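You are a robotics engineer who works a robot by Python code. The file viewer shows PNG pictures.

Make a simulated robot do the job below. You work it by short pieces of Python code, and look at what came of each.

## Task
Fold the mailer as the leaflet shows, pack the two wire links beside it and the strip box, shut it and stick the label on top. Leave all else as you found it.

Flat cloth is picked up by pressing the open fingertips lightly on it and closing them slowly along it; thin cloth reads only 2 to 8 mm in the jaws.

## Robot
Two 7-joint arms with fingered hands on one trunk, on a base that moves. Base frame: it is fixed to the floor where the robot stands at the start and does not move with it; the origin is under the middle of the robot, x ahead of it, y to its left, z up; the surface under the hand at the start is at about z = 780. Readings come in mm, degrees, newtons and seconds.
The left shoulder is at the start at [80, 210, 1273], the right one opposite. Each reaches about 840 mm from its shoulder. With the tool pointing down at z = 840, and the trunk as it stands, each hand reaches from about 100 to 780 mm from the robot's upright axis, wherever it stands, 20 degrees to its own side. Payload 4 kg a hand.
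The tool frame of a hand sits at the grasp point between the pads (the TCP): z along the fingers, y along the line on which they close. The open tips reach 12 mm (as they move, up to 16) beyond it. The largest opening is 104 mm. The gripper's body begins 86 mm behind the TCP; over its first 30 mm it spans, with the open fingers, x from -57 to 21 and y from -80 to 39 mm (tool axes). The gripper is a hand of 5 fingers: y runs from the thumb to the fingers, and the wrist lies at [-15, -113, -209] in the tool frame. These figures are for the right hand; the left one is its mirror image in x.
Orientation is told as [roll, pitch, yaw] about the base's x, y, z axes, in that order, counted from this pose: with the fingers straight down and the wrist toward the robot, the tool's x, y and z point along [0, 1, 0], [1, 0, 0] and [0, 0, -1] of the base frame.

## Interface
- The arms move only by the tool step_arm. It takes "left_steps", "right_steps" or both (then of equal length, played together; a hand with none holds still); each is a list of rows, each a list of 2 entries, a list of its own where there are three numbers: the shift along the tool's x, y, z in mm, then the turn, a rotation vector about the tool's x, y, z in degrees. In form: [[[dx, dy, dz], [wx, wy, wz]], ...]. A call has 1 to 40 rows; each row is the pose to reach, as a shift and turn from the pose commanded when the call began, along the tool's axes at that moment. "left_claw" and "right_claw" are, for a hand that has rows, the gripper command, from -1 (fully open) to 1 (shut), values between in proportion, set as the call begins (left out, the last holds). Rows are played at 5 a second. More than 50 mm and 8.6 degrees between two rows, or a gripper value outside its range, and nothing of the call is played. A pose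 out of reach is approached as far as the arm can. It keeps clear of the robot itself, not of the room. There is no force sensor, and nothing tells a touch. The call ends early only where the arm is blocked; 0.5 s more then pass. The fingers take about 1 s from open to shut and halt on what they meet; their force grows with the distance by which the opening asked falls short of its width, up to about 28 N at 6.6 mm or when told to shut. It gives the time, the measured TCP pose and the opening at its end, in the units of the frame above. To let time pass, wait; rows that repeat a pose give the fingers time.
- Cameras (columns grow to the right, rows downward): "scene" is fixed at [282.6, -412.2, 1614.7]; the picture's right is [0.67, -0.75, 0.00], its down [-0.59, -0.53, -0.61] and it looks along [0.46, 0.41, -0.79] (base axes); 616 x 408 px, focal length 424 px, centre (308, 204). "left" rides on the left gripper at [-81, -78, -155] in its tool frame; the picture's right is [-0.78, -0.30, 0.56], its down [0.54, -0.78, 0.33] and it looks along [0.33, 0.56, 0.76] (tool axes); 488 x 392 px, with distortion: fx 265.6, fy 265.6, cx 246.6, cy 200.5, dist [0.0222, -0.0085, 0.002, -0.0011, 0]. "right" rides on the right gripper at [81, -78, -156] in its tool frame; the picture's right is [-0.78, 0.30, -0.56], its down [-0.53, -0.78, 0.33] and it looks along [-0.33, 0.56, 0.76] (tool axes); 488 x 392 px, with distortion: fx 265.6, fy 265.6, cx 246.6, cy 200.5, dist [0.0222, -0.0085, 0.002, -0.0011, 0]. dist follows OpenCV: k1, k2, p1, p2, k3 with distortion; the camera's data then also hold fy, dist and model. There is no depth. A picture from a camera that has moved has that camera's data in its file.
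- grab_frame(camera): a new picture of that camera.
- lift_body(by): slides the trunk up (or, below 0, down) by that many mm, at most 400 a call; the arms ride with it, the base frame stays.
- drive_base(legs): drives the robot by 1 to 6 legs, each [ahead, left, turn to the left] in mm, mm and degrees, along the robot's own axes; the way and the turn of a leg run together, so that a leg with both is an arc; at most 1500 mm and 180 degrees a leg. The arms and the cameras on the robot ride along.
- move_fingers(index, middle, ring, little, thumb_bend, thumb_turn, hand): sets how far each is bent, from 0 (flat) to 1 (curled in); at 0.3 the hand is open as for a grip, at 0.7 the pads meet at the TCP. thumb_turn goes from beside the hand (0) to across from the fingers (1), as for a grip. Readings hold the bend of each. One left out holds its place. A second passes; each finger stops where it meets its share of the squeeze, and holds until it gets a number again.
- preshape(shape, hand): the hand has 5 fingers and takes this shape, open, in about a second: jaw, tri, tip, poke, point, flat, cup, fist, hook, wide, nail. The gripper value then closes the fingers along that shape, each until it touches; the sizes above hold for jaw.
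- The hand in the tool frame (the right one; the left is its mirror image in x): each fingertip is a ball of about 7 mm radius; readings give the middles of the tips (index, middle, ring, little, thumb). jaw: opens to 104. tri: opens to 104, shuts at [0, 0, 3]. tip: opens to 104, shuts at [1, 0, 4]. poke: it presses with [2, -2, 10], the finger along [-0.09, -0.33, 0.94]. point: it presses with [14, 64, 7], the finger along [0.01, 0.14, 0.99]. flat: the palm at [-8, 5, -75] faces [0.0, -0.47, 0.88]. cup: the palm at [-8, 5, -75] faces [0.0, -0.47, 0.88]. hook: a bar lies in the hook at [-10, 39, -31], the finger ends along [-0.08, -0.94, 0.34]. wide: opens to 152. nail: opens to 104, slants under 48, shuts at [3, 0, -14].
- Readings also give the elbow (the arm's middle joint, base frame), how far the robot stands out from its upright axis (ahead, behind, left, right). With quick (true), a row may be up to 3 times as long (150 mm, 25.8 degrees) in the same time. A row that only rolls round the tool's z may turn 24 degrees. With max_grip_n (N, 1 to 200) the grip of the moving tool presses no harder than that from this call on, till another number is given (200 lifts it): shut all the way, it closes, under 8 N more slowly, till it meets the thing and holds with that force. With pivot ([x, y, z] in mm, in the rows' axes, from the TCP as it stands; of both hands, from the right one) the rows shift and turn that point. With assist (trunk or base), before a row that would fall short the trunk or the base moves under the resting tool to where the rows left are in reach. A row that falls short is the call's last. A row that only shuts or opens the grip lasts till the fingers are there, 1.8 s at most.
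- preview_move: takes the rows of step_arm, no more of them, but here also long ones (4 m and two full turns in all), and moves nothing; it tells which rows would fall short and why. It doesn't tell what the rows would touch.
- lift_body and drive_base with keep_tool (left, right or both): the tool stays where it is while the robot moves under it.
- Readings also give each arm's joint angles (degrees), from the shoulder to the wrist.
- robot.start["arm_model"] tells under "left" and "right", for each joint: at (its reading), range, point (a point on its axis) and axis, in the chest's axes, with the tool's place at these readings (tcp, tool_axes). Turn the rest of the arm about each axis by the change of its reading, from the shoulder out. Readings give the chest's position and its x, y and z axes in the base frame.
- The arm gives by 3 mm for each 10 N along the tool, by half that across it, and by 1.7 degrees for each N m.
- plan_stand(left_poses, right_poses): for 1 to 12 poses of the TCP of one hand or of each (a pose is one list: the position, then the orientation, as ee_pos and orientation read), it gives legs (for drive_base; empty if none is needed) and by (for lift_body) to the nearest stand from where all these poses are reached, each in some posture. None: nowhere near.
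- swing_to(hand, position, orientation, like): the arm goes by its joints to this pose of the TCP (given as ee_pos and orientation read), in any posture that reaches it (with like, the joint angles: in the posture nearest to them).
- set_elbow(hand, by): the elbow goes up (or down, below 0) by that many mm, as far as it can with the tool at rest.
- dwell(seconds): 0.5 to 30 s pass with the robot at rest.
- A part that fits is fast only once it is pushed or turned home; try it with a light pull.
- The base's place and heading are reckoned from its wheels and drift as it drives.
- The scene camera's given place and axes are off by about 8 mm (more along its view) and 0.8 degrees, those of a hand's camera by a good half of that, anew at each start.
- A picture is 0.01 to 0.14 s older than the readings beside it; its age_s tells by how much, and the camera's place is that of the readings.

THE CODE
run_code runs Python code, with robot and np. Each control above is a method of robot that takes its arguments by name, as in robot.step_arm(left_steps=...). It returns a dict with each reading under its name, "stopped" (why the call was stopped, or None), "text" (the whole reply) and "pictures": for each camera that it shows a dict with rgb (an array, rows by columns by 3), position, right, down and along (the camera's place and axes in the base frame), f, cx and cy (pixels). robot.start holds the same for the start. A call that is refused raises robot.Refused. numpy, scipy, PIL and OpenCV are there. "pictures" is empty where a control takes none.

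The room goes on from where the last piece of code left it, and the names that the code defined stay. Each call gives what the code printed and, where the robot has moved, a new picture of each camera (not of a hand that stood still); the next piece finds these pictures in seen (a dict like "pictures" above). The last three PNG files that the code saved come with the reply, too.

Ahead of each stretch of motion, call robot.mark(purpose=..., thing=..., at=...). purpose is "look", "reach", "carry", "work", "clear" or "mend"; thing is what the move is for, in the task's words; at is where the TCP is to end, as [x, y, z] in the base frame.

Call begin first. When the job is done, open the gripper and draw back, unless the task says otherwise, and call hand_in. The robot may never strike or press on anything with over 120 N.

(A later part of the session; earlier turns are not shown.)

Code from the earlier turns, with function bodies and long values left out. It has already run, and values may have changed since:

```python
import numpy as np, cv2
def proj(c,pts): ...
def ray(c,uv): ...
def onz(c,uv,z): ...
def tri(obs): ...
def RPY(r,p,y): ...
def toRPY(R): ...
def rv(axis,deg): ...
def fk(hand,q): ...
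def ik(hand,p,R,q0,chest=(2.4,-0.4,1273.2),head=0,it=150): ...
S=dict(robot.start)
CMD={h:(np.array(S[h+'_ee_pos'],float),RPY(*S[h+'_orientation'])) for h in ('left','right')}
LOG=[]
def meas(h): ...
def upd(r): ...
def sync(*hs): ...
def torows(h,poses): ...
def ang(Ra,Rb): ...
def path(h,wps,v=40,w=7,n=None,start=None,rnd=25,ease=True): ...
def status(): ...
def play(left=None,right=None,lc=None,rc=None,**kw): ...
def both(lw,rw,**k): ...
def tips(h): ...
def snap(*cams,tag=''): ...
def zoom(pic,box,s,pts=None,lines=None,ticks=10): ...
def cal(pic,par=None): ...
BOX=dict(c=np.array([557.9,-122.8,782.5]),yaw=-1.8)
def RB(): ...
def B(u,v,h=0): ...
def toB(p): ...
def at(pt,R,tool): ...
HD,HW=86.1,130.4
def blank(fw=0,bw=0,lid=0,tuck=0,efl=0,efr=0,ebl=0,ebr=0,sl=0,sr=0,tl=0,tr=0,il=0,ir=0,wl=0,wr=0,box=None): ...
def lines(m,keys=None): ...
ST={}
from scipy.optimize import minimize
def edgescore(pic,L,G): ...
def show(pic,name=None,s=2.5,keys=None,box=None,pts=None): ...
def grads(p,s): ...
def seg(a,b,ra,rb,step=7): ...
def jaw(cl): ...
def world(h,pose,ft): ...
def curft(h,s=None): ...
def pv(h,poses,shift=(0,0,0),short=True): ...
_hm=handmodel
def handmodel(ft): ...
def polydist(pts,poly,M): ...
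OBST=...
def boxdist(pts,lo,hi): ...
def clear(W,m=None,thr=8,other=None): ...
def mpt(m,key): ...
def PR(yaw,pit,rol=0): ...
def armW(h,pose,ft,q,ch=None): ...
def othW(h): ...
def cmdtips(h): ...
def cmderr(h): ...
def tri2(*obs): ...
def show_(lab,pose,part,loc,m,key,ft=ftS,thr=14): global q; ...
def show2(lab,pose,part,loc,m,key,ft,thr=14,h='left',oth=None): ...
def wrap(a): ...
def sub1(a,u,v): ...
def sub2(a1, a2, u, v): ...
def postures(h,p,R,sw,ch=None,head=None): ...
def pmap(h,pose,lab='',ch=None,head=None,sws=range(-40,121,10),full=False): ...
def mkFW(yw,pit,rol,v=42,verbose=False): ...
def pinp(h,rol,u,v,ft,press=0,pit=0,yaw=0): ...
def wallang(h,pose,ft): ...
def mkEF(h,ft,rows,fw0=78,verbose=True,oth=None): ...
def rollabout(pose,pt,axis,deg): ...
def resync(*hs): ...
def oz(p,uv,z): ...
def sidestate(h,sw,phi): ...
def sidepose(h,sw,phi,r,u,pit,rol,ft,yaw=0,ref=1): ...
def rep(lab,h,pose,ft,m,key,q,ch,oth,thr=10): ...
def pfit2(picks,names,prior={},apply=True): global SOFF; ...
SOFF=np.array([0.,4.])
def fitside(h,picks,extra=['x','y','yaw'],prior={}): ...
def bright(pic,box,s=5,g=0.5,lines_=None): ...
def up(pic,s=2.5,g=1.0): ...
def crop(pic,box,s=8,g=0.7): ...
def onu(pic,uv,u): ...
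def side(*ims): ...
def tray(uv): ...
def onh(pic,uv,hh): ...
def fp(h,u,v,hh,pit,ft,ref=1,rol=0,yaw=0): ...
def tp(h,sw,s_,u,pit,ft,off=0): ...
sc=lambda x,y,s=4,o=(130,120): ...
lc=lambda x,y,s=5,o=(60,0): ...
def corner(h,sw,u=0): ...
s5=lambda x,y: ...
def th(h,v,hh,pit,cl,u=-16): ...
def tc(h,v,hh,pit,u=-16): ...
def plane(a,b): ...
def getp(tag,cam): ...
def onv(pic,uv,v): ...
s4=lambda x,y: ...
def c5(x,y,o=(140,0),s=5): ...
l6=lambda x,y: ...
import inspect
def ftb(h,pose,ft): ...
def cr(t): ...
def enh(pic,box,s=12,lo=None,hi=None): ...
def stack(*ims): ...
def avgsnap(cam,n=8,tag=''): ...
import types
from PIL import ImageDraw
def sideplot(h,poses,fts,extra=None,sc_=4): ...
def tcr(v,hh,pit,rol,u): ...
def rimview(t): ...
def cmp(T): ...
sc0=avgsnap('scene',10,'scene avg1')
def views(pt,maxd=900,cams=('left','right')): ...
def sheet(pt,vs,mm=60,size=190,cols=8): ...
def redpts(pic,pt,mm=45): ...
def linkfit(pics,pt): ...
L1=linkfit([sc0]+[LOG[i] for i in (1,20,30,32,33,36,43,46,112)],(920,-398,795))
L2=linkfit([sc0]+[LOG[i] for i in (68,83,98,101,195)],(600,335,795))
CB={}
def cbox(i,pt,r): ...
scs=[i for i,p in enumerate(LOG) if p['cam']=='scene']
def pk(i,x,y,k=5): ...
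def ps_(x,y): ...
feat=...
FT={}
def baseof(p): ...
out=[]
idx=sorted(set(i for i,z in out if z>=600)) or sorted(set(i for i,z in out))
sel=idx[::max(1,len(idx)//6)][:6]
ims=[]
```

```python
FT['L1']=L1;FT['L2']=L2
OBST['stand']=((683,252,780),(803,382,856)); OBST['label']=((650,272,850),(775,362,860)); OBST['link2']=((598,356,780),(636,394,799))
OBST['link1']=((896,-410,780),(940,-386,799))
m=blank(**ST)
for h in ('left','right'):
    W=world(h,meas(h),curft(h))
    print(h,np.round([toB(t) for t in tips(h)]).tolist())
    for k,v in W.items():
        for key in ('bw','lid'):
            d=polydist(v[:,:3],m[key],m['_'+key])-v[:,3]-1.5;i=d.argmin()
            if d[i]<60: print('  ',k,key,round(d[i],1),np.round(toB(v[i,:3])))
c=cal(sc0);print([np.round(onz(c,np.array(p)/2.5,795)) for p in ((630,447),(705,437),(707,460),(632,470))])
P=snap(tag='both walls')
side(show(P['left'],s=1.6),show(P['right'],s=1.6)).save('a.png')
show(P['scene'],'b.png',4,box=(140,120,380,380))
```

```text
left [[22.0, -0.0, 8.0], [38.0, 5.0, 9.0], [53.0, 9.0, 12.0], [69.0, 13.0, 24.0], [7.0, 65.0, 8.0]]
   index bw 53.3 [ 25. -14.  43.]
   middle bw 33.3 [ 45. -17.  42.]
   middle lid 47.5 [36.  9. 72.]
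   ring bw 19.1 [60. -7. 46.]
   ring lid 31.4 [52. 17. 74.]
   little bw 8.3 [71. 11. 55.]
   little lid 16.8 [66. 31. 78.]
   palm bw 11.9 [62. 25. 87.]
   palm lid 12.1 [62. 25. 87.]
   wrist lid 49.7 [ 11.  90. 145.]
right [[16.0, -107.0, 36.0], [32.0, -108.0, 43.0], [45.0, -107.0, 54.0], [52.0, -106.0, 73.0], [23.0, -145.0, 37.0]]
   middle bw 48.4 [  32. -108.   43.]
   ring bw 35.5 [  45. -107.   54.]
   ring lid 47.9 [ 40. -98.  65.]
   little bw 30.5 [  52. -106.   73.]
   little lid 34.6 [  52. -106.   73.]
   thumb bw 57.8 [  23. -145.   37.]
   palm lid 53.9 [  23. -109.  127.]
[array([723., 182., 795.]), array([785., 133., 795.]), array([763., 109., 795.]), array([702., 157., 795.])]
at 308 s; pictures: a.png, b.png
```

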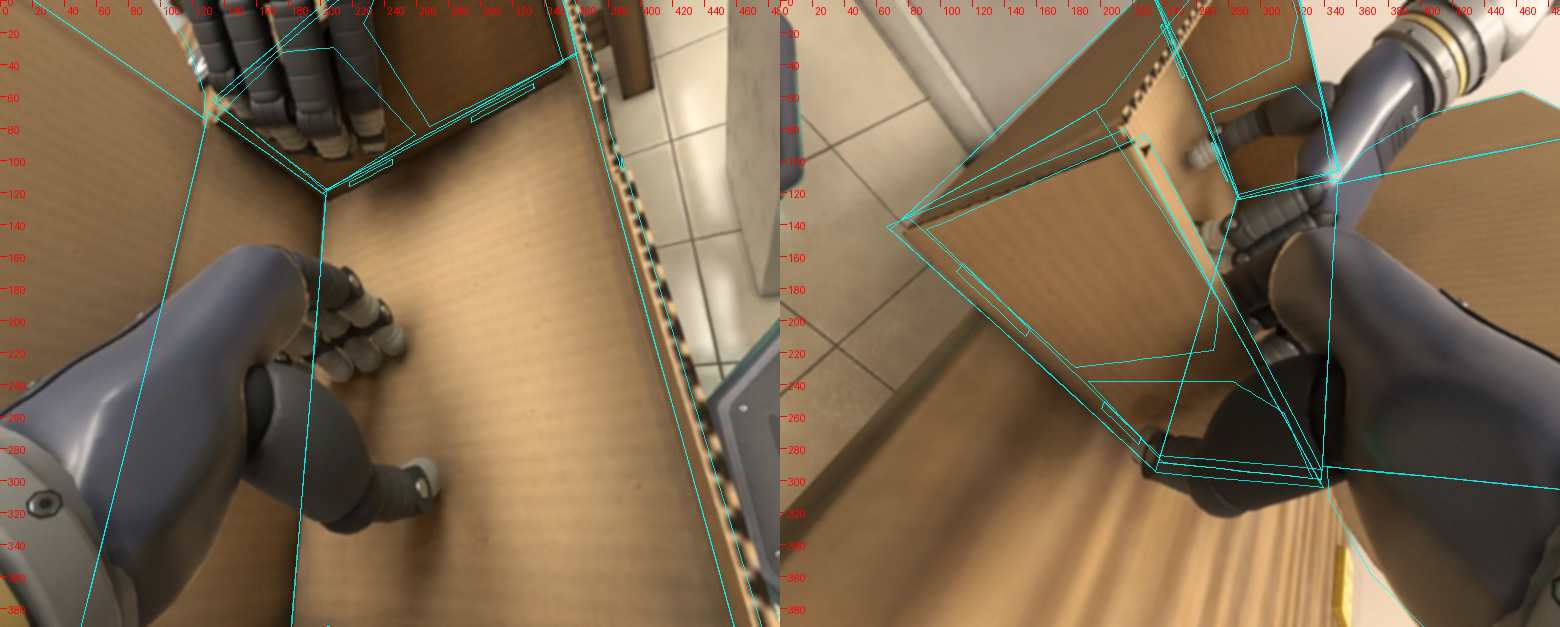

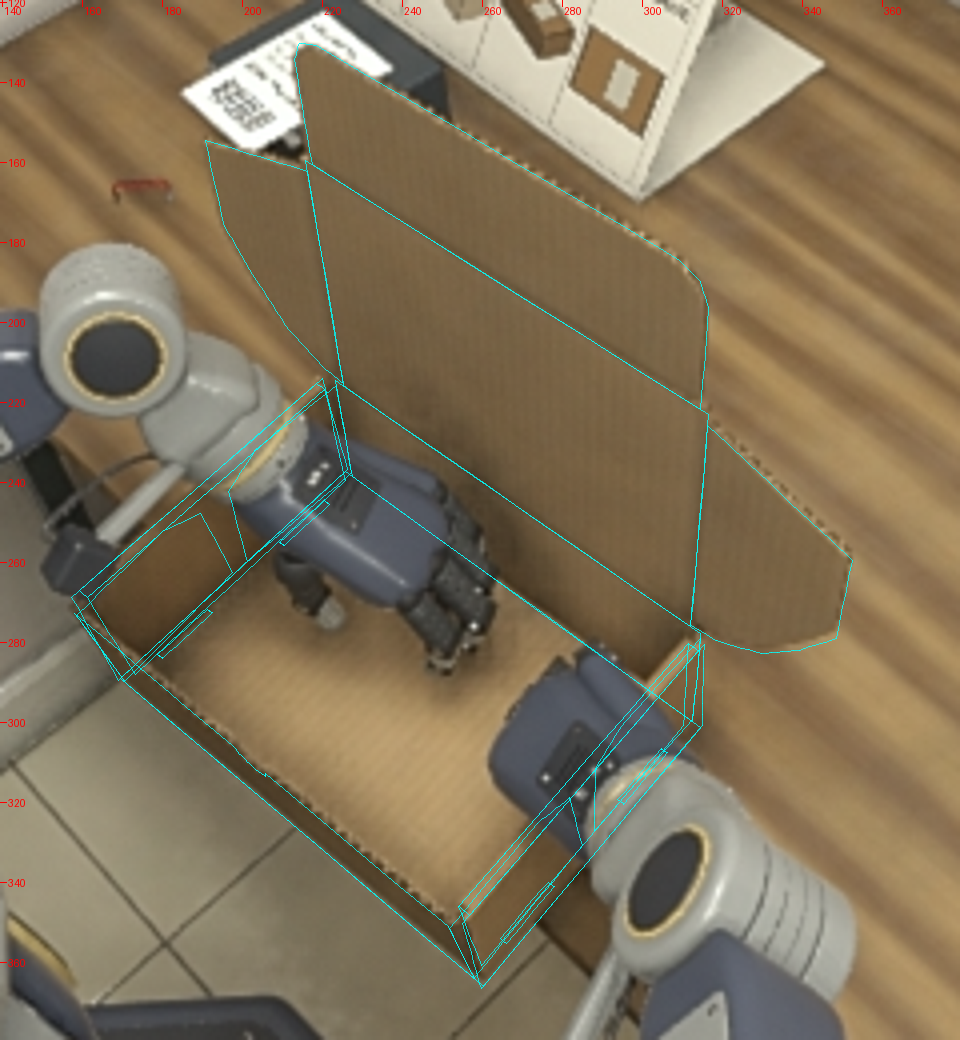

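```python
OBST['remote']=((700,108,780),(787,184,797))
def Tbox(c,yaw): return (np.array(c,float),rv([0,0,1],yaw))
def rel(pose,T): return (T[1].T@(pose[0]-T[0]),T[1].T@pose[1])
def app(T,r): return (T[0]+T[1]@r[0],T[1]@r[1])
T0=Tbox(BOX['c'],BOX['yaw']);T1=Tbox((668,-72,782.5),0)
rl=rel((meas('left')[0],CMD['left'][1]),T0);rr=rel((meas('right')[0],CMD['right'][1]),T0)
rl=(rl[0]+[8.3,15,7],rl[1]);rr=(rr[0]+[30.5,-0.5,0],rr[1])
l0=app(T0,(rl[0]-[8,12,0],rl[1]));r0=app(T0,(rr[0]-[20,0,0],rr[1]))
a=both([l0,app(T0,rl)],[r0,app(T0,rr)],v=12,ease=False,rnd=0)
b=dict(left=path('left',[app(T1,rl)],v=20,start=a['left'][-1],n=12),right=path('right',[app(T1,rr)],v=20,start=a['right'][-1],n=12))
pl={h:a[h]+b[h] for h in a}
print(len(pl['left']),pv('left',pl['left']),pv('right',pl['right']))
for h in pl: print(h,np.round(pl[h][-1][0]),clear(world(h,pl[h][-1],curft(h)),None,15))
robot.mark(purpose='carry',thing='mailer fully onto the table',at=[float(x) for x in pl['right'][-1][0]])
ok=play(**pl)
status()
BOX['c']=T1[0].copy();BOX['yaw']=0.0
P=snap(tag='slid')
side(show(P['left'],s=1.6),show(P['right'],s=1.6)).save('a.png')
show(P['scene'],'b.png',4,box=(200,60,440,340))
```

```text
15 every row is in reach every row is in reach
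left [693. -25. 801.] index-TABLE2 9, middle-TABLE2 10, ring-TABLE2 14, thumb-TABLE2 9
right [ 719. -198.  823.] 
left [694.7 -25.8 801.7] [  0.1  -0.1 -69.9] err [ 1.2 -0.5  0.6] dang [-0.1 -0.1  0.1] gap 52.3 q [-34.7, 43.8, 42.3, 53.4, 7.5, -75.8, -73.1] elb [360.6, 86.2, 1002.0]
right [ 720.  -194.9  823.8] [-26.3  -3.8  92. ] err [1.1 3.4 0.7] dang [ 0.2 -0.2  0.2] gap 20.7 q [49.8, 63.9, -97.4, 62.2, 116.9, -45.6, -108.9] elb [375.1, -430.0, 1097.9]
t 312.1 chest [133.7, -2.4, 1227.7] [126.8, 1.9, 0.3]
at 312 s; pictures: scene, right, left, a.png, b.png
```

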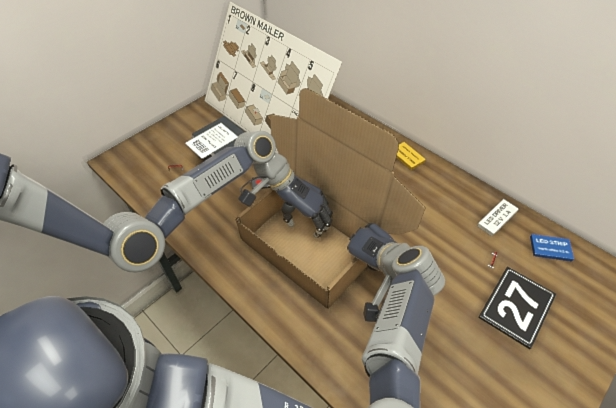

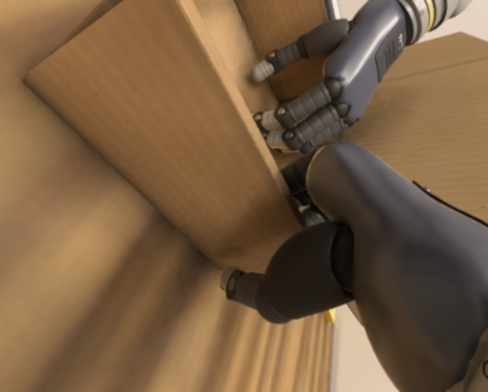

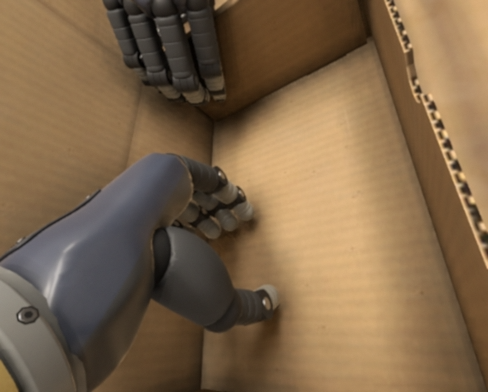

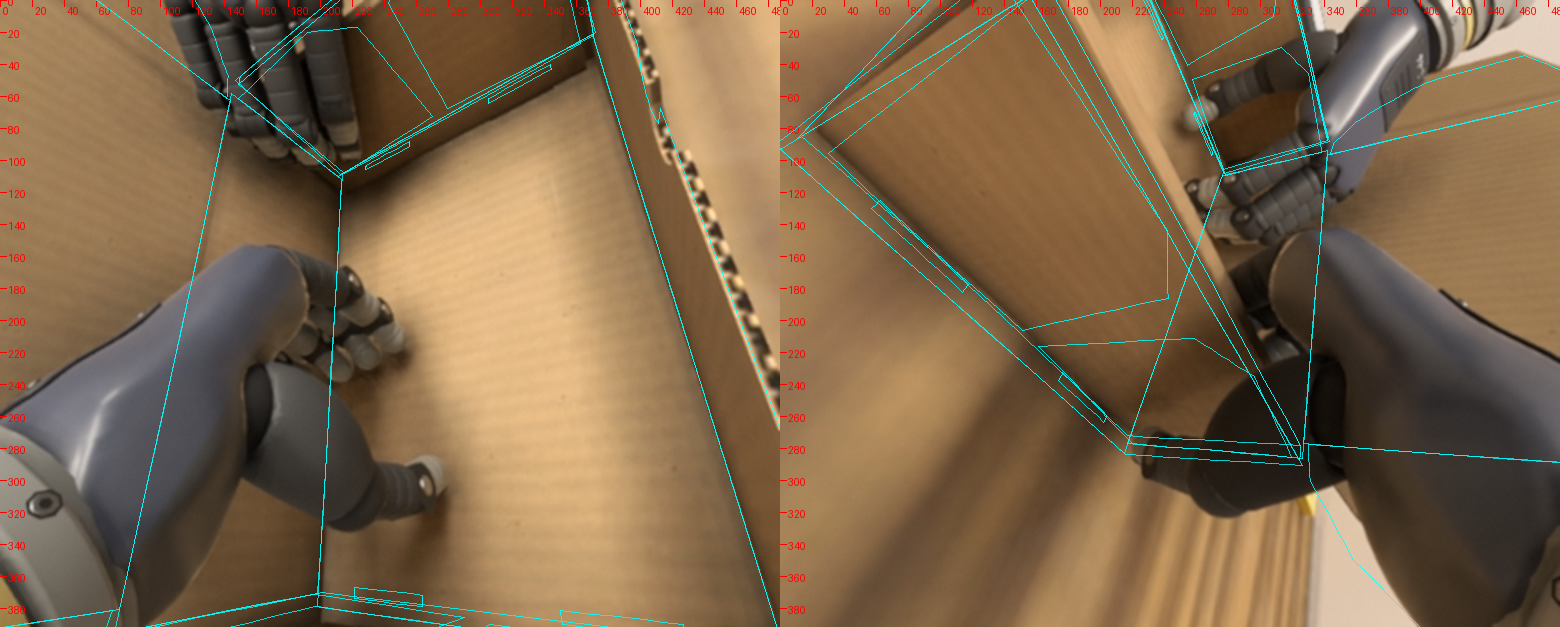

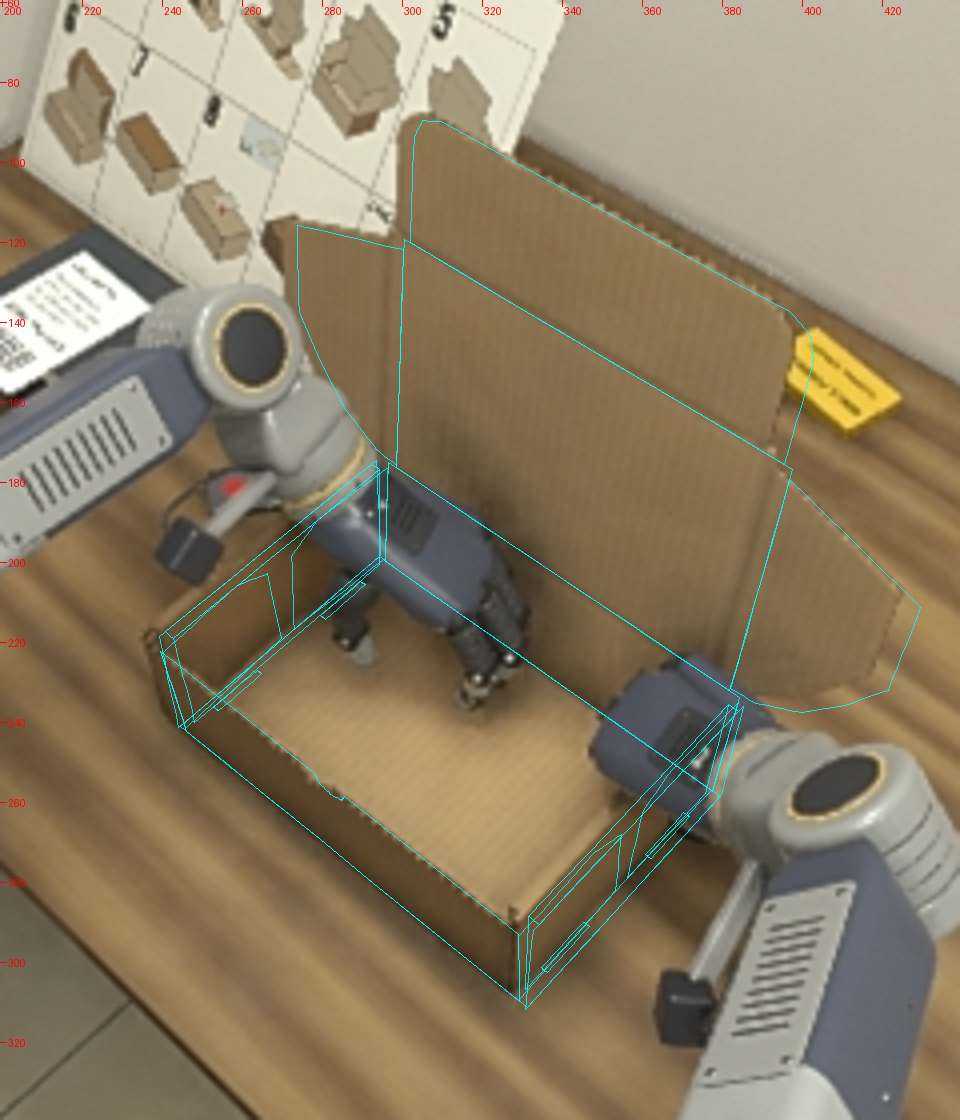

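```python
m=blank(**ST)
for k in m:
    if k[0]!='_': print(k,np.round([toB(p) for p in m[k]]).astype(int).tolist()[:-1])
```

```text
base [[-86, -133, 0], [-86, 133, 0], [86, 133, 0], [86, -133, 0]]
slot11 [[28, 124, 0], [64, 124, 0], [64, 128, 0], [28, 128, 0]]
slot1-1 [[-28, 124, 0], [-64, 124, 0], [-64, 128, 0], [-28, 128, 0]]
slot-11 [[28, -124, 0], [64, -124, 0], [64, -128, 0], [28, -128, 0]]
slot-1-1 [[-28, -124, 0], [-64, -124, 0], [-64, -128, 0], [-28, -128, 0]]
fw [[-86, -128, 0], [-92, -128, 86], [-92, -11, 86], [-91, -8, 78], [-91, 0, 75], [-91, 8, 78], [-92, 11, 86], [-92, 128, 86], [-86, 128, 0]]
bw [[86, -128, 0], [92, -128, 88], [92, 128, 88], [86, 128, 0]]
lid [[92, -121, 88], [103, -121, 256], [103, 121, 256], [92, 121, 88]]
tuck [[103, -117, 256], [107, -117, 320], [108, -112, 332], [108, -100, 337], [108, 100, 337], [108, 112, 332], [107, 117, 320], [103, 117, 256]]
efl [[-86, 128, 3], [-5, 129, 8], [-9, 129, 75], [-32, 129, 87], [-92, 128, 83]]
ebl [[86, 128, 3], [5, 128, 8], [9, 128, 75], [32, 128, 88], [92, 128, 84]]
wl [[92, 121, 90], [92, 137, 92], [93, 163, 108], [95, 183, 133], [97, 200, 161], [101, 200, 223], [102, 121, 249]]
sl [[-88, 133, 0], [-88, 133, 90], [88, 133, 90], [88, 133, 0]]
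tl [[-83, 133, 90], [-83, 127, 90], [83, 127, 90], [83, 133, 90]]
il [[-83, 127, 90], [-80, 126, 4], [80, 126, 4], [83, 127, 90]]
efr [[-86, -128, 3], [-5, -128, 8], [-9, -128, 75], [-32, -128, 87], [-92, -128, 83]]
ebr [[86, -128, 3], [5, -128, 8], [9, -128, 75], [32, -128, 88], [92, -128, 84]]
wr [[92, -121, 90], [92, -137, 92], [92, -163, 108], [94, -183, 133], [95, -200, 161], [99, -200, 223], [102, -121, 249]]
sr [[-88, -133, 0], [-88, -133, 90], [88, -133, 90], [88, -133, 0]]
tr [[-83, -133, 90], [-83, -127, 90], [83, -127, 90], [83, -133, 90]]
ir [[-83, -127, 90], [-80, -126, 4], [80, -126, 4], [83, -127, 90]]
at 312 s; pictures: none, as the robot has not moved
```

```python
def mk(names,x):
    box=dict(BOX);box['c']=BOX['c'].copy();st=dict(ST)
    for n,v in zip(names,x):
        if n in ('x','y','z'): box['c']['xyz'.index(n)]+=v
        elif n=='yaw': box['yaw']+=v
        else: st[n]=st.get(n,0)+v
    return box,st
def Bb(box,pts): return np.array(pts,float)@rv([0,0,1],box['yaw']).T+box['c']
def edges(cam,box,st,keys):
    m=blank(**st,box=box);L=[]
    for k in keys:
        if k=='tuck': L.append(m['tuck'][:-1])
        elif k in('wl','wr'): L.append(m[k][:-1])
        elif k=='fwtop': L.append(m['fw'][1:8])
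        elif k=='lid': L.append(m['lid'][:4])
        elif k=='outF': L.append(Bb(box,[(-87.6,-130,-1.5),(-87.6,130,-1.5)]))
        elif k=='outR': L.append(Bb(box,[(-88,-133.5,-1.5),(88,-133.5,-1.5)]))
        elif k=='outL': L.append(Bb(box,[(-88,133.5,-1.5),(88,133.5,-1.5)]))
        elif k=='inR': L.append(Bb(box,[(-82,-123.3,1.5),(82,-123.3,1.5)]))
        elif k=='inL': L.append(Bb(box,[(-82,123.3,1.5),(82,123.3,1.5)]))
        elif k=='inB': L.append(Bb(box,[(84.6,-123,1.5),(84.6,123,1.5)]))
        elif k=='inF': L.append(Bb(box,[(-84.6,-123,1.5),(-84.6,123,1.5)]))
        elif k=='rimR': L.append(Bb(box,[(-83,-123.3,91.5),(83,-123.3,91.5)]))
        elif k=='rimL': L.append(Bb(box,[(-83,123.3,91.5),(83,123.3,91.5)]))
    if cam=='scene': L=[l+np.r_[SOFF,0] for l in L]
    return L
def efit(spec,names,x0=None,sig=(2,1),apply=True,step=None):
    pcs=[(cal(p),keys) for p,keys in spec];x=np.zeros(len(names)) if x0 is None else np.array(x0,float)
    step=np.array(step or [2 if n in('x','y','z') else 1 for n in names],float)
    for s in sig:
        Gs=[grads(p,s) for p,_ in pcs]
        def f(x):
            box,st=mk(names,x);return -sum(edgescore(p,edges(p['cam'],box,st,k),G) for (p,k),G in zip(pcs,Gs))
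        x=minimize(f,x,method='Nelder-Mead',options=dict(initial_simplex=np.vstack([x,x+np.diag(step)*s]),xatol=0.1,fatol=0.05,maxfev=120*len(x))).x
    box,st=mk(names,x);print(np.round(box['c'],1),round(box['yaw'],1),{n:round(st[n],1) for n in names if n in st},'score',round(-f(x),1))
    if apply: BOX.update(box);ST.update(st)
def eshow(pic,keys,s=2.5,box=None):
    H,W_=pic['rgb'].shape[:2]
    return zoom(cal(pic),box or (0,0,W_,H),s,ticks=20,lines=edges(pic['cam'],BOX,ST,keys))
print(SOFF)
spec=[(P['scene'],['tuck','wl','wr','fwtop','outF','outR','inL']),(P['left'],['inR','inB','inF','fwtop','inL']),(P['right'],['outR','rimR','wl'])]
efit(spec,['x','y','yaw','bw','fw'],x0=[0,10,0,0,0])
side(eshow(P['left'],spec[1][1],1.6),eshow(P['right'],spec[2][1],1.6)).save('a.png')
eshow(P['scene'],spec[0][1],4,(200,60,440,340)).save('b.png')
```

```text
[-0.71 -2.51]
[667.  -58.7 782.5] 0.5 {'bw': np.float64(85.5), 'fw': np.float64(86.6)} score 597.6
at 312 s; pictures: a.png, b.png
```

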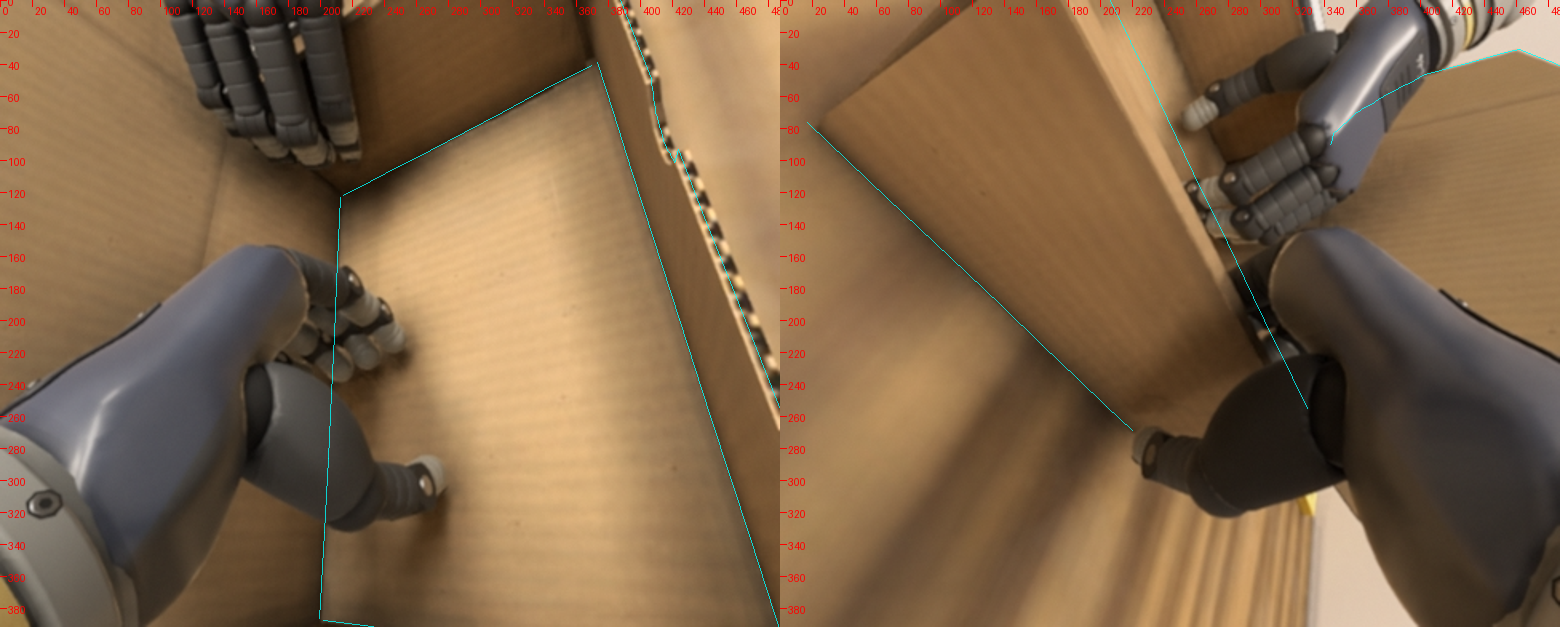

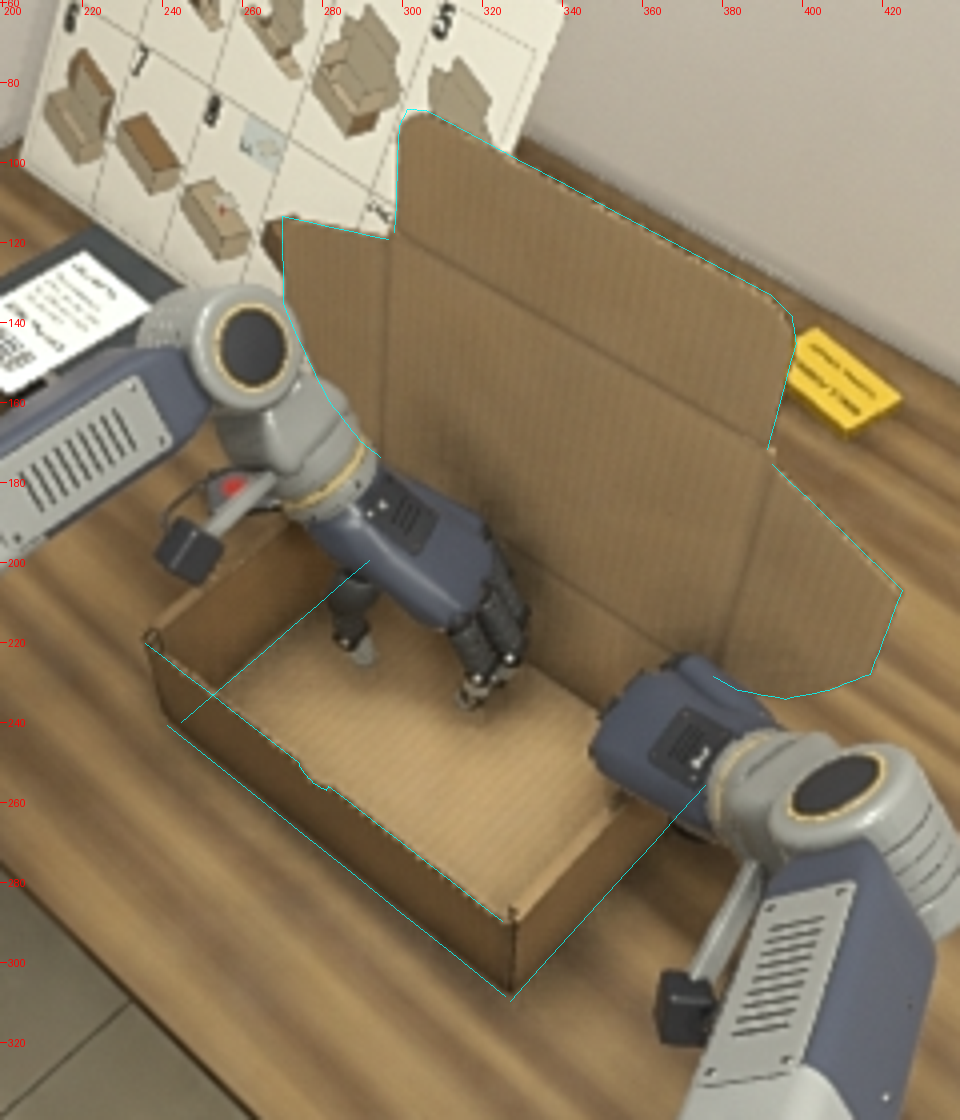

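```python
def hinge():
    a=np.radians(ST['bw']);return np.array([86.1+88.5*np.cos(a),88.5*np.sin(a)])
def dirv(b): return np.array([-np.sin(np.radians(b)),np.cos(np.radians(b))])
def lam(st=None): st=st or ST; return st['bw']-90+st.get('lid',0)
def tuckpt(lm,al,s,n=0):
    """(u,h) of a point s along the tuck and n off its outer face; lm lid lean from upright, al tuck fold"""
    b=lm+al;return hinge()+168*dirv(lm)+s*dirv(b)+n*dirv(b-90)
def tpose(lm,al,s,pit,v=-45,n=0,tool=(0,0,3.5)):
    q=tuckpt(lm,al,s,n);return at(B(q[0],v,q[1]),PR(BOX['yaw'],pit,0),tool)
lm=lam();print(lm,hinge())
ftL=jaw(0)
pin=pinp('left',0,0,45,ftL,press=10,yaw=25)
print(np.round(toB(pin[0]),1),toRPY(pin[1]),ftb('left',pin,ftL).tolist())
WL=world('left',pin,ftL)
print('pin',clear(WL,blank(**ST),12))
arc=[(0,38),(20,54),(40,64),(62,72),(85,76)]
for al,pit in arc:
    ps=tpose(lm,al,64,pit);st=dict(ST,tuck=al)
    print(al,np.round(ps[0]),clear(world('right',ps,jaw(0.95)),blank(**st),6,WL))
pre=tpose(lm,0,100,30,n=-6)
print('pre',clear(world('right',pre,jaw(0.3)),blank(**ST),10,WL))
for s in (90,80,70,64): print(s,clear(world('right',tpose(lm,0,s,38 if s<80 else 33),jaw(0.3)),blank(**ST),10,WL))
pmap('right',tpose(lm,0,64,38),'start');pmap('right',tpose(lm,85,64,76),'end')
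```

```text
-4.54929354689213 [93.12 88.22]
[ 2.9 45.8  2.5] [  0.     0.   -64.53] [[11.4, 13.4, -1.0], [26.8, 20.6, -1.5], [42.2, 26.6, 2.5], [55.6, 33.4, 18.0], [-11.4, 76.6, 0.0]]
pin index-base -8, index-TABLE2 -6, middle-base -7, middle-TABLE2 -7, ring-base -6, ring-TABLE2 -3, little-base 10, thumb-base -10, thumb-TABLE2 -6
0 [ 777. -103. 1105.] index-tuck -3, middle-tuck -2, ring-tuck -4, little-tuck -5, thumb-tuck -2
20 [ 754. -103. 1102.] index-tuck -2, middle-tuck -2, ring-tuck -3, little-tuck -6, thumb-tuck -2
40 [ 734. -103. 1092.] index-tuck -1, middle-tuck -1, ring-tuck -2, little-tuck -5, thumb-tuck -1
62 [ 717. -103. 1074.] index-tuck -0, middle-tuck -0, ring-tuck -0, little-tuck -2, thumb-tuck -0
85 [ 707. -103. 1050.] index-tuck -0, middle-tuck -0, ring-tuck 1, little-tuck 4, thumb-tuck -0
pre 
90 
80 
70 
64 index-tuck 9, ring-tuck 9, little-tuck 7
start [ 777. -103. 1105.]
    q2q6 +- sw [-40, -30, -20, -10, 0, 10, 20, 30, 40, 50, 60, 70, 80, 90, 100, 110, 120] best 0 [-15, 36, 0, 99, -16, -61, 12] [367, -170, 974]
    q2q6 ++ sw [-40, -30, 100, 110, 120] best -40 [-58, 53, 58, 101, 154, 51, 157] [332, -19, 1030]
end [ 707. -103. 1050.]
    q2q6 -- sw [-40, -30, -10, 10, 20] best -40 [79, -27, -71, 100, 131, -25, -154] [183, -59, 970]
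    q2q6 -+ sw [-40, -30, -20, -10, 10, 20] best -10 [55, -5, -67, 99, 28, 18, -35] [188, -176, 931]
    q2q6 +- sw [-40, 0, 10, 20, 30, 40, 50, 60, 70, 80, 90, 100, 110, 120] best 40 [63, 35, -107, 102, -87, -51, 109] [283, -349, 970]
    q2q6 ++ sw [-40, 0, 10, 20, 30, 40, 50, 60, 70, 80, 90, 100, 110, 120] best 0 [-17, 1, -2, 97, 48, 23, -53] [199, -216, 928]
at 312 s; pictures: none, as the robot has not moved
```

```python
def chk(h,pl,ft,st=None,other=None,thr=8,step=1):
    m=blank(**(st or ST))
    for i,ps in enumerate(pl):
        if i%step: continue
        f=ft[i] if isinstance(ft,list) else ft
        o=other[min(i,len(other)-1)] if isinstance(other,list) else other
        r=clear(world(h,ps,f),m,thr,o)
        if r: print(i,np.round(toB(ps[0])),r)
print(np.round(toB(meas('right')[0]),1))
R0=CMD['right'][1]
w1=(B(35,-131,80),R0)
w2=(B(15,-130,135),tcr(126,0,6,18,0)[1])
w3=(B(20,-95,280),PR(45,20,0))
w4=(B(55,-55,365),PR(8,28,0))
pre=tpose(lm,0,98,32,n=-2)
plR=path('right',[w1,w2,w3,w4,pre],v=32,w=8,rnd=30)
plL=path('left',[(B(8,44,19),pin[1]),pin],v=10,w=4)
print(len(plR),len(plL))
chk('right',plR,[jaw(0.45)]*2+[jaw(0.3)]*40,other=WL,thr=10)
rest=path('right',[tpose(lm,0,64,38)],v=10,start=plR[-1]);rest+=path('right',[tpose(lm,al,64,p) for al,p in arc[1:]],v=12,w=6,start=rest[-1],rnd=0)
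print(pv('right',plR+rest),pv('left',plL))
```

```text
[  51.9 -136.7   41.3]
31 5
0 [  43. -136.   59.] index-ebr 5, index-ir 4, middle-ebr 5, middle-ir 4, ring-ebr 6, ring-ir 4, little-ebr 7, little-tr 4, little-ir 4
1 [  37. -133.   74.] index-ebr 8, index-ir 7, middle-ebr 8, middle-ir 7, ring-ebr 9, ring-tr 8, ring-ir 8
5 [  30. -131.   93.] index-tr 9, index-ir 9
6 [  29. -131.   97.] index-tr 8, index-ir 8
7 [  27. -131.  101.] index-tr 6, index-ir 6
8 [  26. -131.  105.] index-tr 6, index-ir 6
9 [  24. -130.  109.] index-tr 6, index-ir 6
10 [  23. -130.  113.] index-tr 7, index-ir 7
11 [  21. -130.  118.] index-tr 10, index-ir 10
30 [109. -45. 355.] index-tuck 5, thumb-tuck 7
Traceback (most recent call last):
  File "code219", line 22, in <module>
    print(pv('right',plR+rest),pv('left',plL))
          ~~^^^^^^^^^^^^^^^^^^
  File "code22", line 3, in pv
    t=robot.preview_move(**{h+'_steps':torows(h,[(np.array(p,float)-np.array(shift),R) for p,R in poses])})['text']
      ~~~~~~~~~~~~~~~~~~^^^^^^^^^^^^^^^^^^^^^^^^^^^^^^^^^^^^^^^^^^^^^^^^^^^^^^^^^^^^^^^^^^^^^^^^^^^^^^^^^^^
Refused: the rows must be a list of 1 to 40 entries
at 312 s; pictures: none, as the robot has not moved
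```

```python
w1=(B(38,-130,85),tcr(126,0,4,22,0)[1])
w2=(B(22,-128,135),tcr(126,0,6,14,0)[1])
w3=(B(25,-95,290),PR(42,20,0))
w4=(B(60,-55,368),PR(10,28,0))
plR=path('right',[w1,w2,w3,w4,pre],v=40,w=8.2,rnd=30)
print(len(plR))
chk('right',plR,[jaw(0.45)]*2+[jaw(0.3)]*40,other=WL,thr=7)
print(pv('right',[w1,w2,w3,w4,pre]+[tpose(lm,al,64,p) for al,p in arc]),pv('left',plL))
robot.mark(purpose='reach',thing='mailer tuck flap',at=[float(x) for x in pre[0]])
ok=play(left=plL,right=plR,rc=0.3)
status()
P=snap(tag='pre tuck')
spec=[(P['scene'],['tuck','wl','wr','fwtop','outF','outR']),(P['left'],['inR','inB','inF','fwtop']),(P['right'],['tuck','wl'])]
efit(spec,['x','y','yaw','bw'])
side(eshow(P['left'],spec[1][1],1.6),eshow(P['right'],spec[2][1],1.6)).save('a.png')
print(np.round([toB(t) for t in tips('right')],1),tuckpt(lam(),0,81))
```

```text
30
0 [  50. -139.   43.] index-ebr 1, index-sr 3, index-tr -2, index-ir -2, middle-ebr 2, middle-tr 5, middle-ir 1, ring-ebr 4, ring-ir 3, little-bw 5, little-ebr 5, little-ir 3, palm-sr 2, palm-tr -0, palm-ir -0
1 [  49. -139.   46.] index-ebr 1, index-sr 2, index-tr -3, index-ir -3, middle-ebr 3, middle-tr 6, middle-ir 2, ring-ebr 7, ring-ir 5, little-ir 7, palm-sr 2, palm-tr 1, palm-ir 1
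2 [  49. -138.   48.] index-ebr 4, index-sr 1, index-tr -4, index-ir -4, middle-tr 6, middle-ir 6, palm-sr 3, palm-tr 3, palm-ir 3
3 [  48. -138.   51.] index-ebr 3, index-sr -0, index-tr -5, index-ir -5, middle-tr 7, middle-ir 7, palm-sr 4, palm-tr 4, palm-ir 6
4 [  47. -137.   54.] index-ebr 3, index-sr -2, index-tr -6, index-ir -6, middle-tr 7, middle-ir 7, palm-sr 6, palm-tr 6
5 [  46. -136.   57.] index-efr 6, index-ebr 2, index-sr -3, index-tr -8, index-ir -8, middle-tr 7, middle-ir 7
6 [  45. -136.   60.] index-efr 3, index-ebr 0, index-sr -5, index-tr -8, index-ir -9, middle-tr 6, middle-ir 6
7 [  44. -135.   63.] index-efr 0, index-ebr -2, index-sr -7, index-tr -10, index-ir -8, middle-tr 5, middle-ir 5
8 [  43. -134.   66.] index-efr -3, index-ebr -5, index-sr -8, index-tr -8, index-ir -8, middle-tr 3, middle-ir 3, thumb-sr 6
9 [  42. -134.   69.] index-efr -3, index-ebr -8, index-sr -9, index-tr -8, index-ir -9, middle-sr 6, middle-tr 2, middle-ir 2, thumb-sr 3
10 [  41. -133.   73.] index-efr -1, index-ebr -8, index-sr -10, index-tr -4, index-ir -8, middle-efr 7, middle-ebr 5, middle-sr 4, middle-tr -2, middle-ir -2, thumb-ebr 4, thumb-sr -1, thumb-tr 5, thumb-ir 6
11 [  40. -132.   77.] index-efr 3, index-ebr -7, index-sr -9, index-tr -2, index-ir -6, middle-efr 3, middle-ebr 3, middle-sr 0, middle-tr -5, middle-ir -5, thumb-ebr 0, thumb-sr -5, thumb-tr -1, thumb-ir 2
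12 [  39. -131.   80.] index-ebr -5, index-sr -8, index-tr 2, index-ir -4, middle-efr 2, middle-ebr 1, middle-sr -4, middle-tr -9, middle-ir -9, thumb-ebr -4, thumb-sr -9, thumb-tr -6, thumb-ir -3
13 [  37. -130.   87.] index-ebr -3, index-sr -8, index-tr 2, index-ir -2, middle-efr 6, middle-ebr 1, middle-sr -4, middle-tr -8, middle-ir -7, thumb-ebr -3, thumb-sr -5, thumb-tr -7, thumb-ir -6
14 [  29. -129.  112.] index-sr 1, index-tr 1, index-ir 3
29 [109. -45. 355.] index-tuck 5
right hand would fall short: row 1, 2, 3, 10 (row 1: joint 7 at its end (1 is at the shoulder); short by 9.0 mm and 18.0 degrees; another posture of the arm reaches the last pose; with assist the robot looks for a place from which the rows are in reach) every row is in reach
left [671.7 -16.1 795.8] [  0.1  -0.3 -64.3] err [ 2.1 -3.3 10.8] dang [-29.1   5.5  89.4] gap 53.1 q [-39.6, 37.3, 44.2, 62.8, 9.0, -75.1, -67.4] elb [335.9, 90.9, 978.6]
right [ 710.1 -186.1  861.5] [-31.2  14.5 161.8] err [ -66.6  -83.1 -276.4] dang [-67.3 -33.  140. ] gap 35.6 q [27.2, 64.9, -65.0, 37.1, 89.1, -96.5, -169.4] elb [441.7, -344.1, 1091.1]
t 315.5 chest [133.0, -1.0, 1227.7] [126.8, 1.9, 0.3]
[664.3 -65.1 782.5] 2.8 {'bw': np.float64(85.4)} score 532.6
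[[  37.8 -143.7   64.5]
 [  25.6 -138.8   68.5]
 [   8.1 -142.2   71.5]
 [  -4.7 -147.6   83.7]
 [  59.1 -100.6   86.1]] [112.99 336.43]
at 316 s; pictures: scene, right, left, a.png
```

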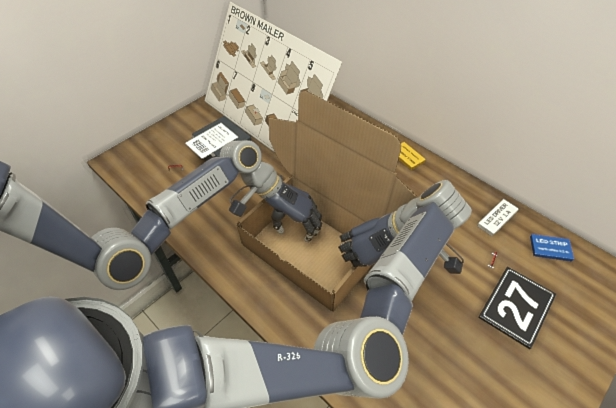

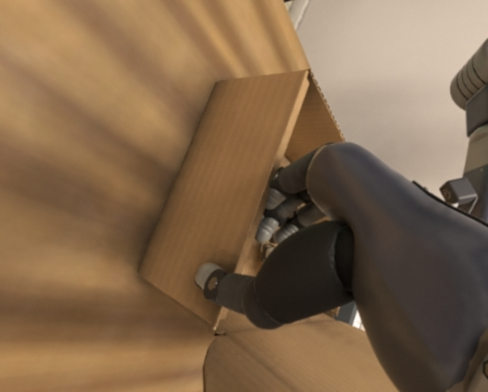

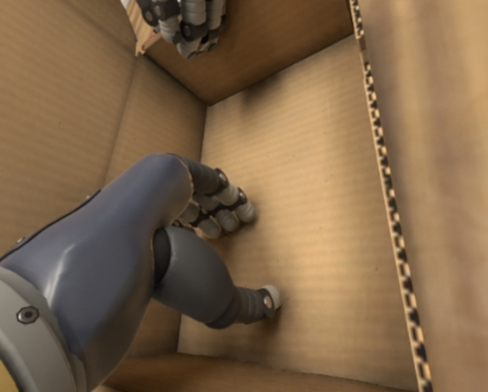

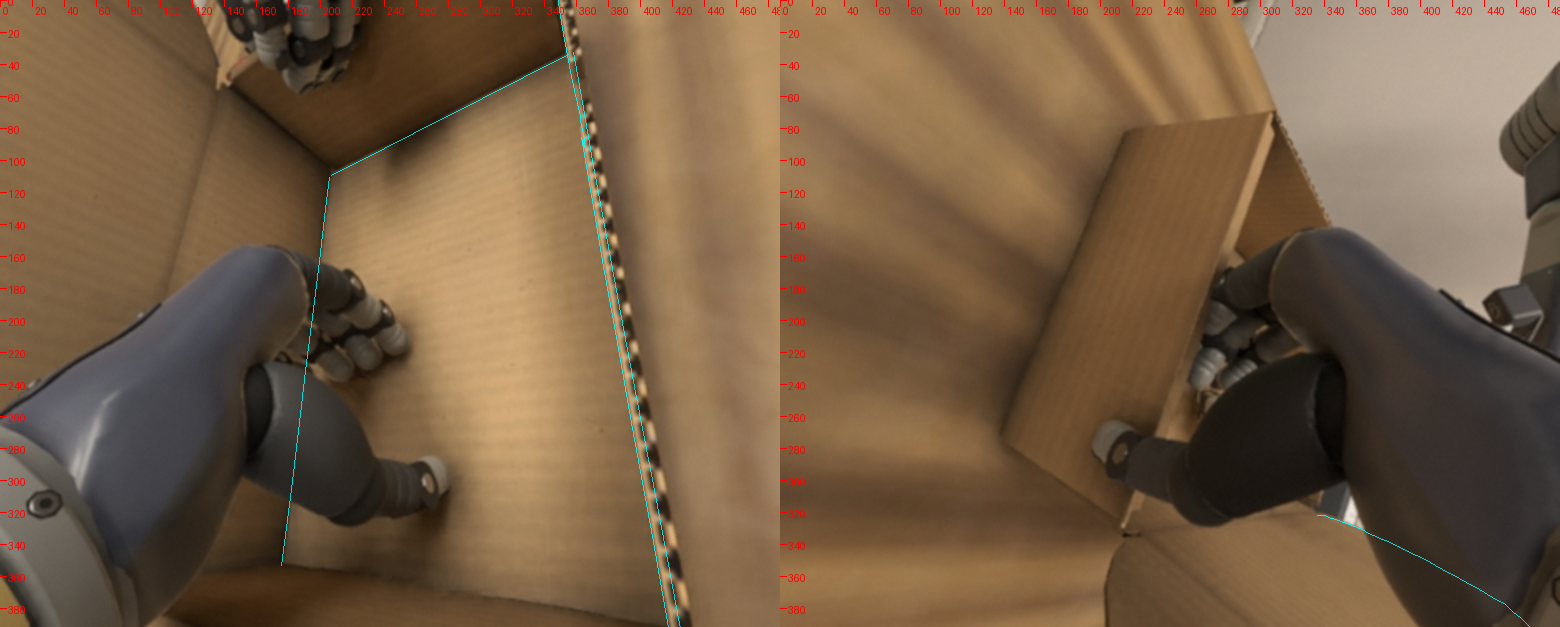

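```python
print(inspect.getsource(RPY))
R0=np.array([[0,1,0],[1,0,0],[0,0,-1.]])
# guard: names the helpers depend on
def deps(f,seen=None):
    out=set()
    def walk(co):
        out.update(co.co_names)
        for k in co.co_consts:
            if isinstance(k,types.CodeType): walk(k)
    walk(f.__code__);return out
core=[RPY,toRPY,rv,PR,meas,sync,resync,upd,status,path,play,torows,pv,tips,curft,at,snap,getp,cal,proj,ray,onz,tri,zoom,B,toB,RB,blank,lines,world,handmodel,_hm,seg,clear,polydist,boxdist,jaw,pinp,postures,pmap,ik,fk,ang,edgescore,grads,wrap,sub1,sub2,show,crop,up,side]
G=set().union(*[deps(f) for f in core])
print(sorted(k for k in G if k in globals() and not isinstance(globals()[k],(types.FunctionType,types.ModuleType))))
sync('right');status()
print(np.round([toB(t) for t in tips('right')],1))
print(clear(world('right',meas('right'),curft('right')),blank(**ST),12))
print(S['text'][:900])
```

```text
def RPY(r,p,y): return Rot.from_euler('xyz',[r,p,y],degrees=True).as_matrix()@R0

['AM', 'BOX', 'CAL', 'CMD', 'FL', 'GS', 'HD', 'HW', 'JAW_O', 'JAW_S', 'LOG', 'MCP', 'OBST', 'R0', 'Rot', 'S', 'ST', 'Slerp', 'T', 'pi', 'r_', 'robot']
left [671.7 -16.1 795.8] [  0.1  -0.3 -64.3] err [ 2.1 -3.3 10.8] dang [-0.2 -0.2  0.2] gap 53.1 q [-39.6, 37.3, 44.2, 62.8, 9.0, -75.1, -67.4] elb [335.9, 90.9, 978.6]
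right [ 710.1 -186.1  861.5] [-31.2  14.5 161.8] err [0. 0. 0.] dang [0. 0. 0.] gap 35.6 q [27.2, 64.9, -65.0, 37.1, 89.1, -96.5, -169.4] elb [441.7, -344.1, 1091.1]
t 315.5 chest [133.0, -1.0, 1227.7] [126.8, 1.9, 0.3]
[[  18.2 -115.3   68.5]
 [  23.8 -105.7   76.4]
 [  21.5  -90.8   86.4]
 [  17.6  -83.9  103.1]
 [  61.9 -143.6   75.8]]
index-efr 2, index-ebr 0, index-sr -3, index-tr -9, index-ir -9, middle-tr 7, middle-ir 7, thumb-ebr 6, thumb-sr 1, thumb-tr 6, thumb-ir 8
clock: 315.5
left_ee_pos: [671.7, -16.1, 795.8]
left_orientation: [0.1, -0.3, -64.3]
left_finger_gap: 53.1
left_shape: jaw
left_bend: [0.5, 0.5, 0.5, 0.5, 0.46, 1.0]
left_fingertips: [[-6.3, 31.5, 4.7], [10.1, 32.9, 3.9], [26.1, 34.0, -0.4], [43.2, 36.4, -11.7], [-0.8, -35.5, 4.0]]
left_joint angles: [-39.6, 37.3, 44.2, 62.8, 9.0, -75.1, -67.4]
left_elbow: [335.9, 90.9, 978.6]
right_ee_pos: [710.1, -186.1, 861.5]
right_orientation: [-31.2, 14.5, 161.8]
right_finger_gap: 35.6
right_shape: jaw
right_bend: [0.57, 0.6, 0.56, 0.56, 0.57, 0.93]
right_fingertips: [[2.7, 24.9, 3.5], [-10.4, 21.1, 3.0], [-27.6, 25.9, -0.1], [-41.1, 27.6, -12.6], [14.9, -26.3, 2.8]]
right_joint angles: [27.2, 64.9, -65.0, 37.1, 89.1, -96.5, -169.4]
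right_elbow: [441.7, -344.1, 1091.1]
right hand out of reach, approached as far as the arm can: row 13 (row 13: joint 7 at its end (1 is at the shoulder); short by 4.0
at 316 s; pictures: none, as the robot has not moved
```

```python
R0_=R0.copy()
def sane():
    assert np.allclose(R0,[[0,1,0],[1,0,0],[0,0,-1]]) and abs(HD-86.1)<1 and isinstance(BOX,dict)
sane()
p0,Rm=meas('right')
lm=lam();print(BOX,lm)
def yawed(R,d): return rv([0,0,1],d)@R
w1=(p0+[0,-2,12],yawed(Rm,-22))
w2=(p0+[-12,-3,55],yawed(Rm,-45))
w3=(B(20,-100,260),PR(62,10,0))
w4=(B(55,-58,365),PR(15,27,0))
pre=tpose(lm,0,98,32,n=-2)
plR=path('right',[w1,w2,w3,w4,pre],v=40,w=8.2,rnd=25)
print(len(plR))
WL=world('left',meas('left'),curft('left'))
chk('right',plR,jaw(0.3),other=WL,thr=7)
print(pv('right',[w1,w2,w3,w4,pre]+[tpose(lm,al,64,p) for al,p in arc]))
print(pv('right',plR))
```

```text
{'c': array([664.34, -65.14, 782.5 ]), 'yaw': np.float64(2.7825474710074256), 'tilt': (0, 0)} -4.569227227039988
26
0 [  40. -124.   82.] index-efr 5, index-ebr 1, index-sr 0, index-tr -5, index-ir -5, thumb-ebr -3, thumb-sr -9, thumb-tr -6, thumb-ir -2
1 [  40. -124.   85.] index-ebr 4, index-sr 6, index-tr -0, index-ir -0, thumb-ebr -0, thumb-sr -6, thumb-tr -6, thumb-ir 1
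2 [  40. -125.   88.] index-ebr 6, index-tr 4, index-ir 4, thumb-ebr 4, thumb-sr -3, thumb-tr -3, thumb-ir 4
3 [  39. -125.   93.] index-ir 6, thumb-sr 2, thumb-tr 2
every row is in reach
every row is in reach
at 316 s; pictures: scene
```

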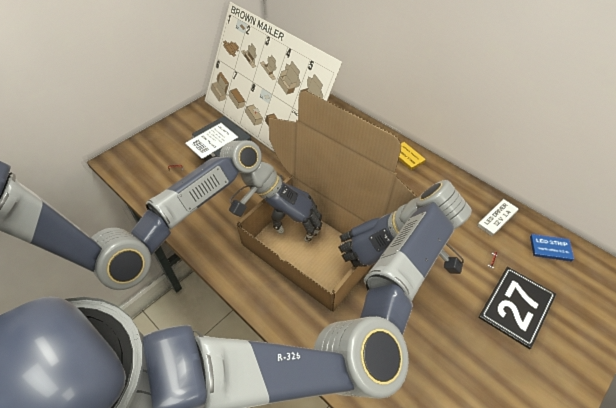

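```python
w1=(p0+[0,-6,2],yawed(Rm,-27))
w2=(p0+[-12,-7,55],yawed(Rm,-48))
plR=path('right',[w1,w2,w3,w4,pre],v=40,w=8.2,rnd=20)
print(len(plR))
chk('right',plR,jaw(0.3),other=WL,thr=5)
t=pv('right',plR);print(t)
if t.startswith('every'):
    robot.mark(purpose='mend',thing='free the right hand from the wall, then reach the mailer tuck flap',at=[float(x) for x in pre[0]])
    ok=play(right=plR,rc=0.3)
    status()
    P=snap(tag='pre tuck')
    spec=[(P['scene'],['tuck','wl','wr','fwtop','outF','outR']),(P['left'],['inR','inB','inF','fwtop']),(P['right'],['tuck','wr'])]
    efit(spec,['x','y','yaw','bw'])
    side(eshow(P['left'],spec[1][1],1.6),eshow(P['right'],spec[2][1],1.6)).save('a.png')
    print(np.round([toB(t) for t in tips('right')],1),tuckpt(lam(),0,81))
```

```text
26
0 [  40. -124.   79.] index-efr 2, index-ebr 0, index-sr -2, index-tr -6, index-ir -6, thumb-ebr -3, thumb-sr -8, thumb-tr -5, thumb-ir -1
1 [  40. -125.   80.] index-efr 5, index-ebr 2, index-sr 1, index-tr -3, index-ir -3, thumb-ebr 1, thumb-sr -4, thumb-tr -2, thumb-ir 2
2 [  40. -127.   80.] index-ebr 4, index-sr 5, index-tr -1, index-ir -1, thumb-ebr 4, thumb-sr -1, thumb-tr 1
3 [  40. -128.   81.] index-ebr 5, index-tr 3, index-ir 3, thumb-sr 2, thumb-tr 3
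4 [  38. -129.   86.] index-ir 4
every row is in reach
left [672.3 -12.6 794.6] [  0.4   0.  -64.2] err [2.7 0.2 9.6] dang [ 0.2 -0.4  0.3] gap 51.3 q [-39.3, 37.3, 44.1, 62.8, 8.8, -75.2, -67.7] elb [333.1, 92.1, 976.9]
right [ 770.1 -108.6 1137.7] [  0.6 -32.2   4.9] err [-6.8 -3.9 -1.3] dang [ 0.5 -0.2  2.4] gap 37.1 q [27.4, 60.9, -53.8, 99.4, 14.1, -72.3, 39.2] elb [432.2, -340.7, 1067.7]
t 321.3 chest [132.9, -1.1, 1226.0] [126.8, 1.9, 0.3]
[664.2 -64.7 782.5] 3.0 {'bw': np.float64(85.4)} score 478.8
[[126.8 -42.4 365.4]
 [126.9 -59.9 365.1]
 [126.4 -76.2 368.8]
 [122.2 -91.6 379.2]
 [ 82.7 -49.7 339.4]] [112.89 336.43]
at 321 s; pictures: scene, right, a.png
```

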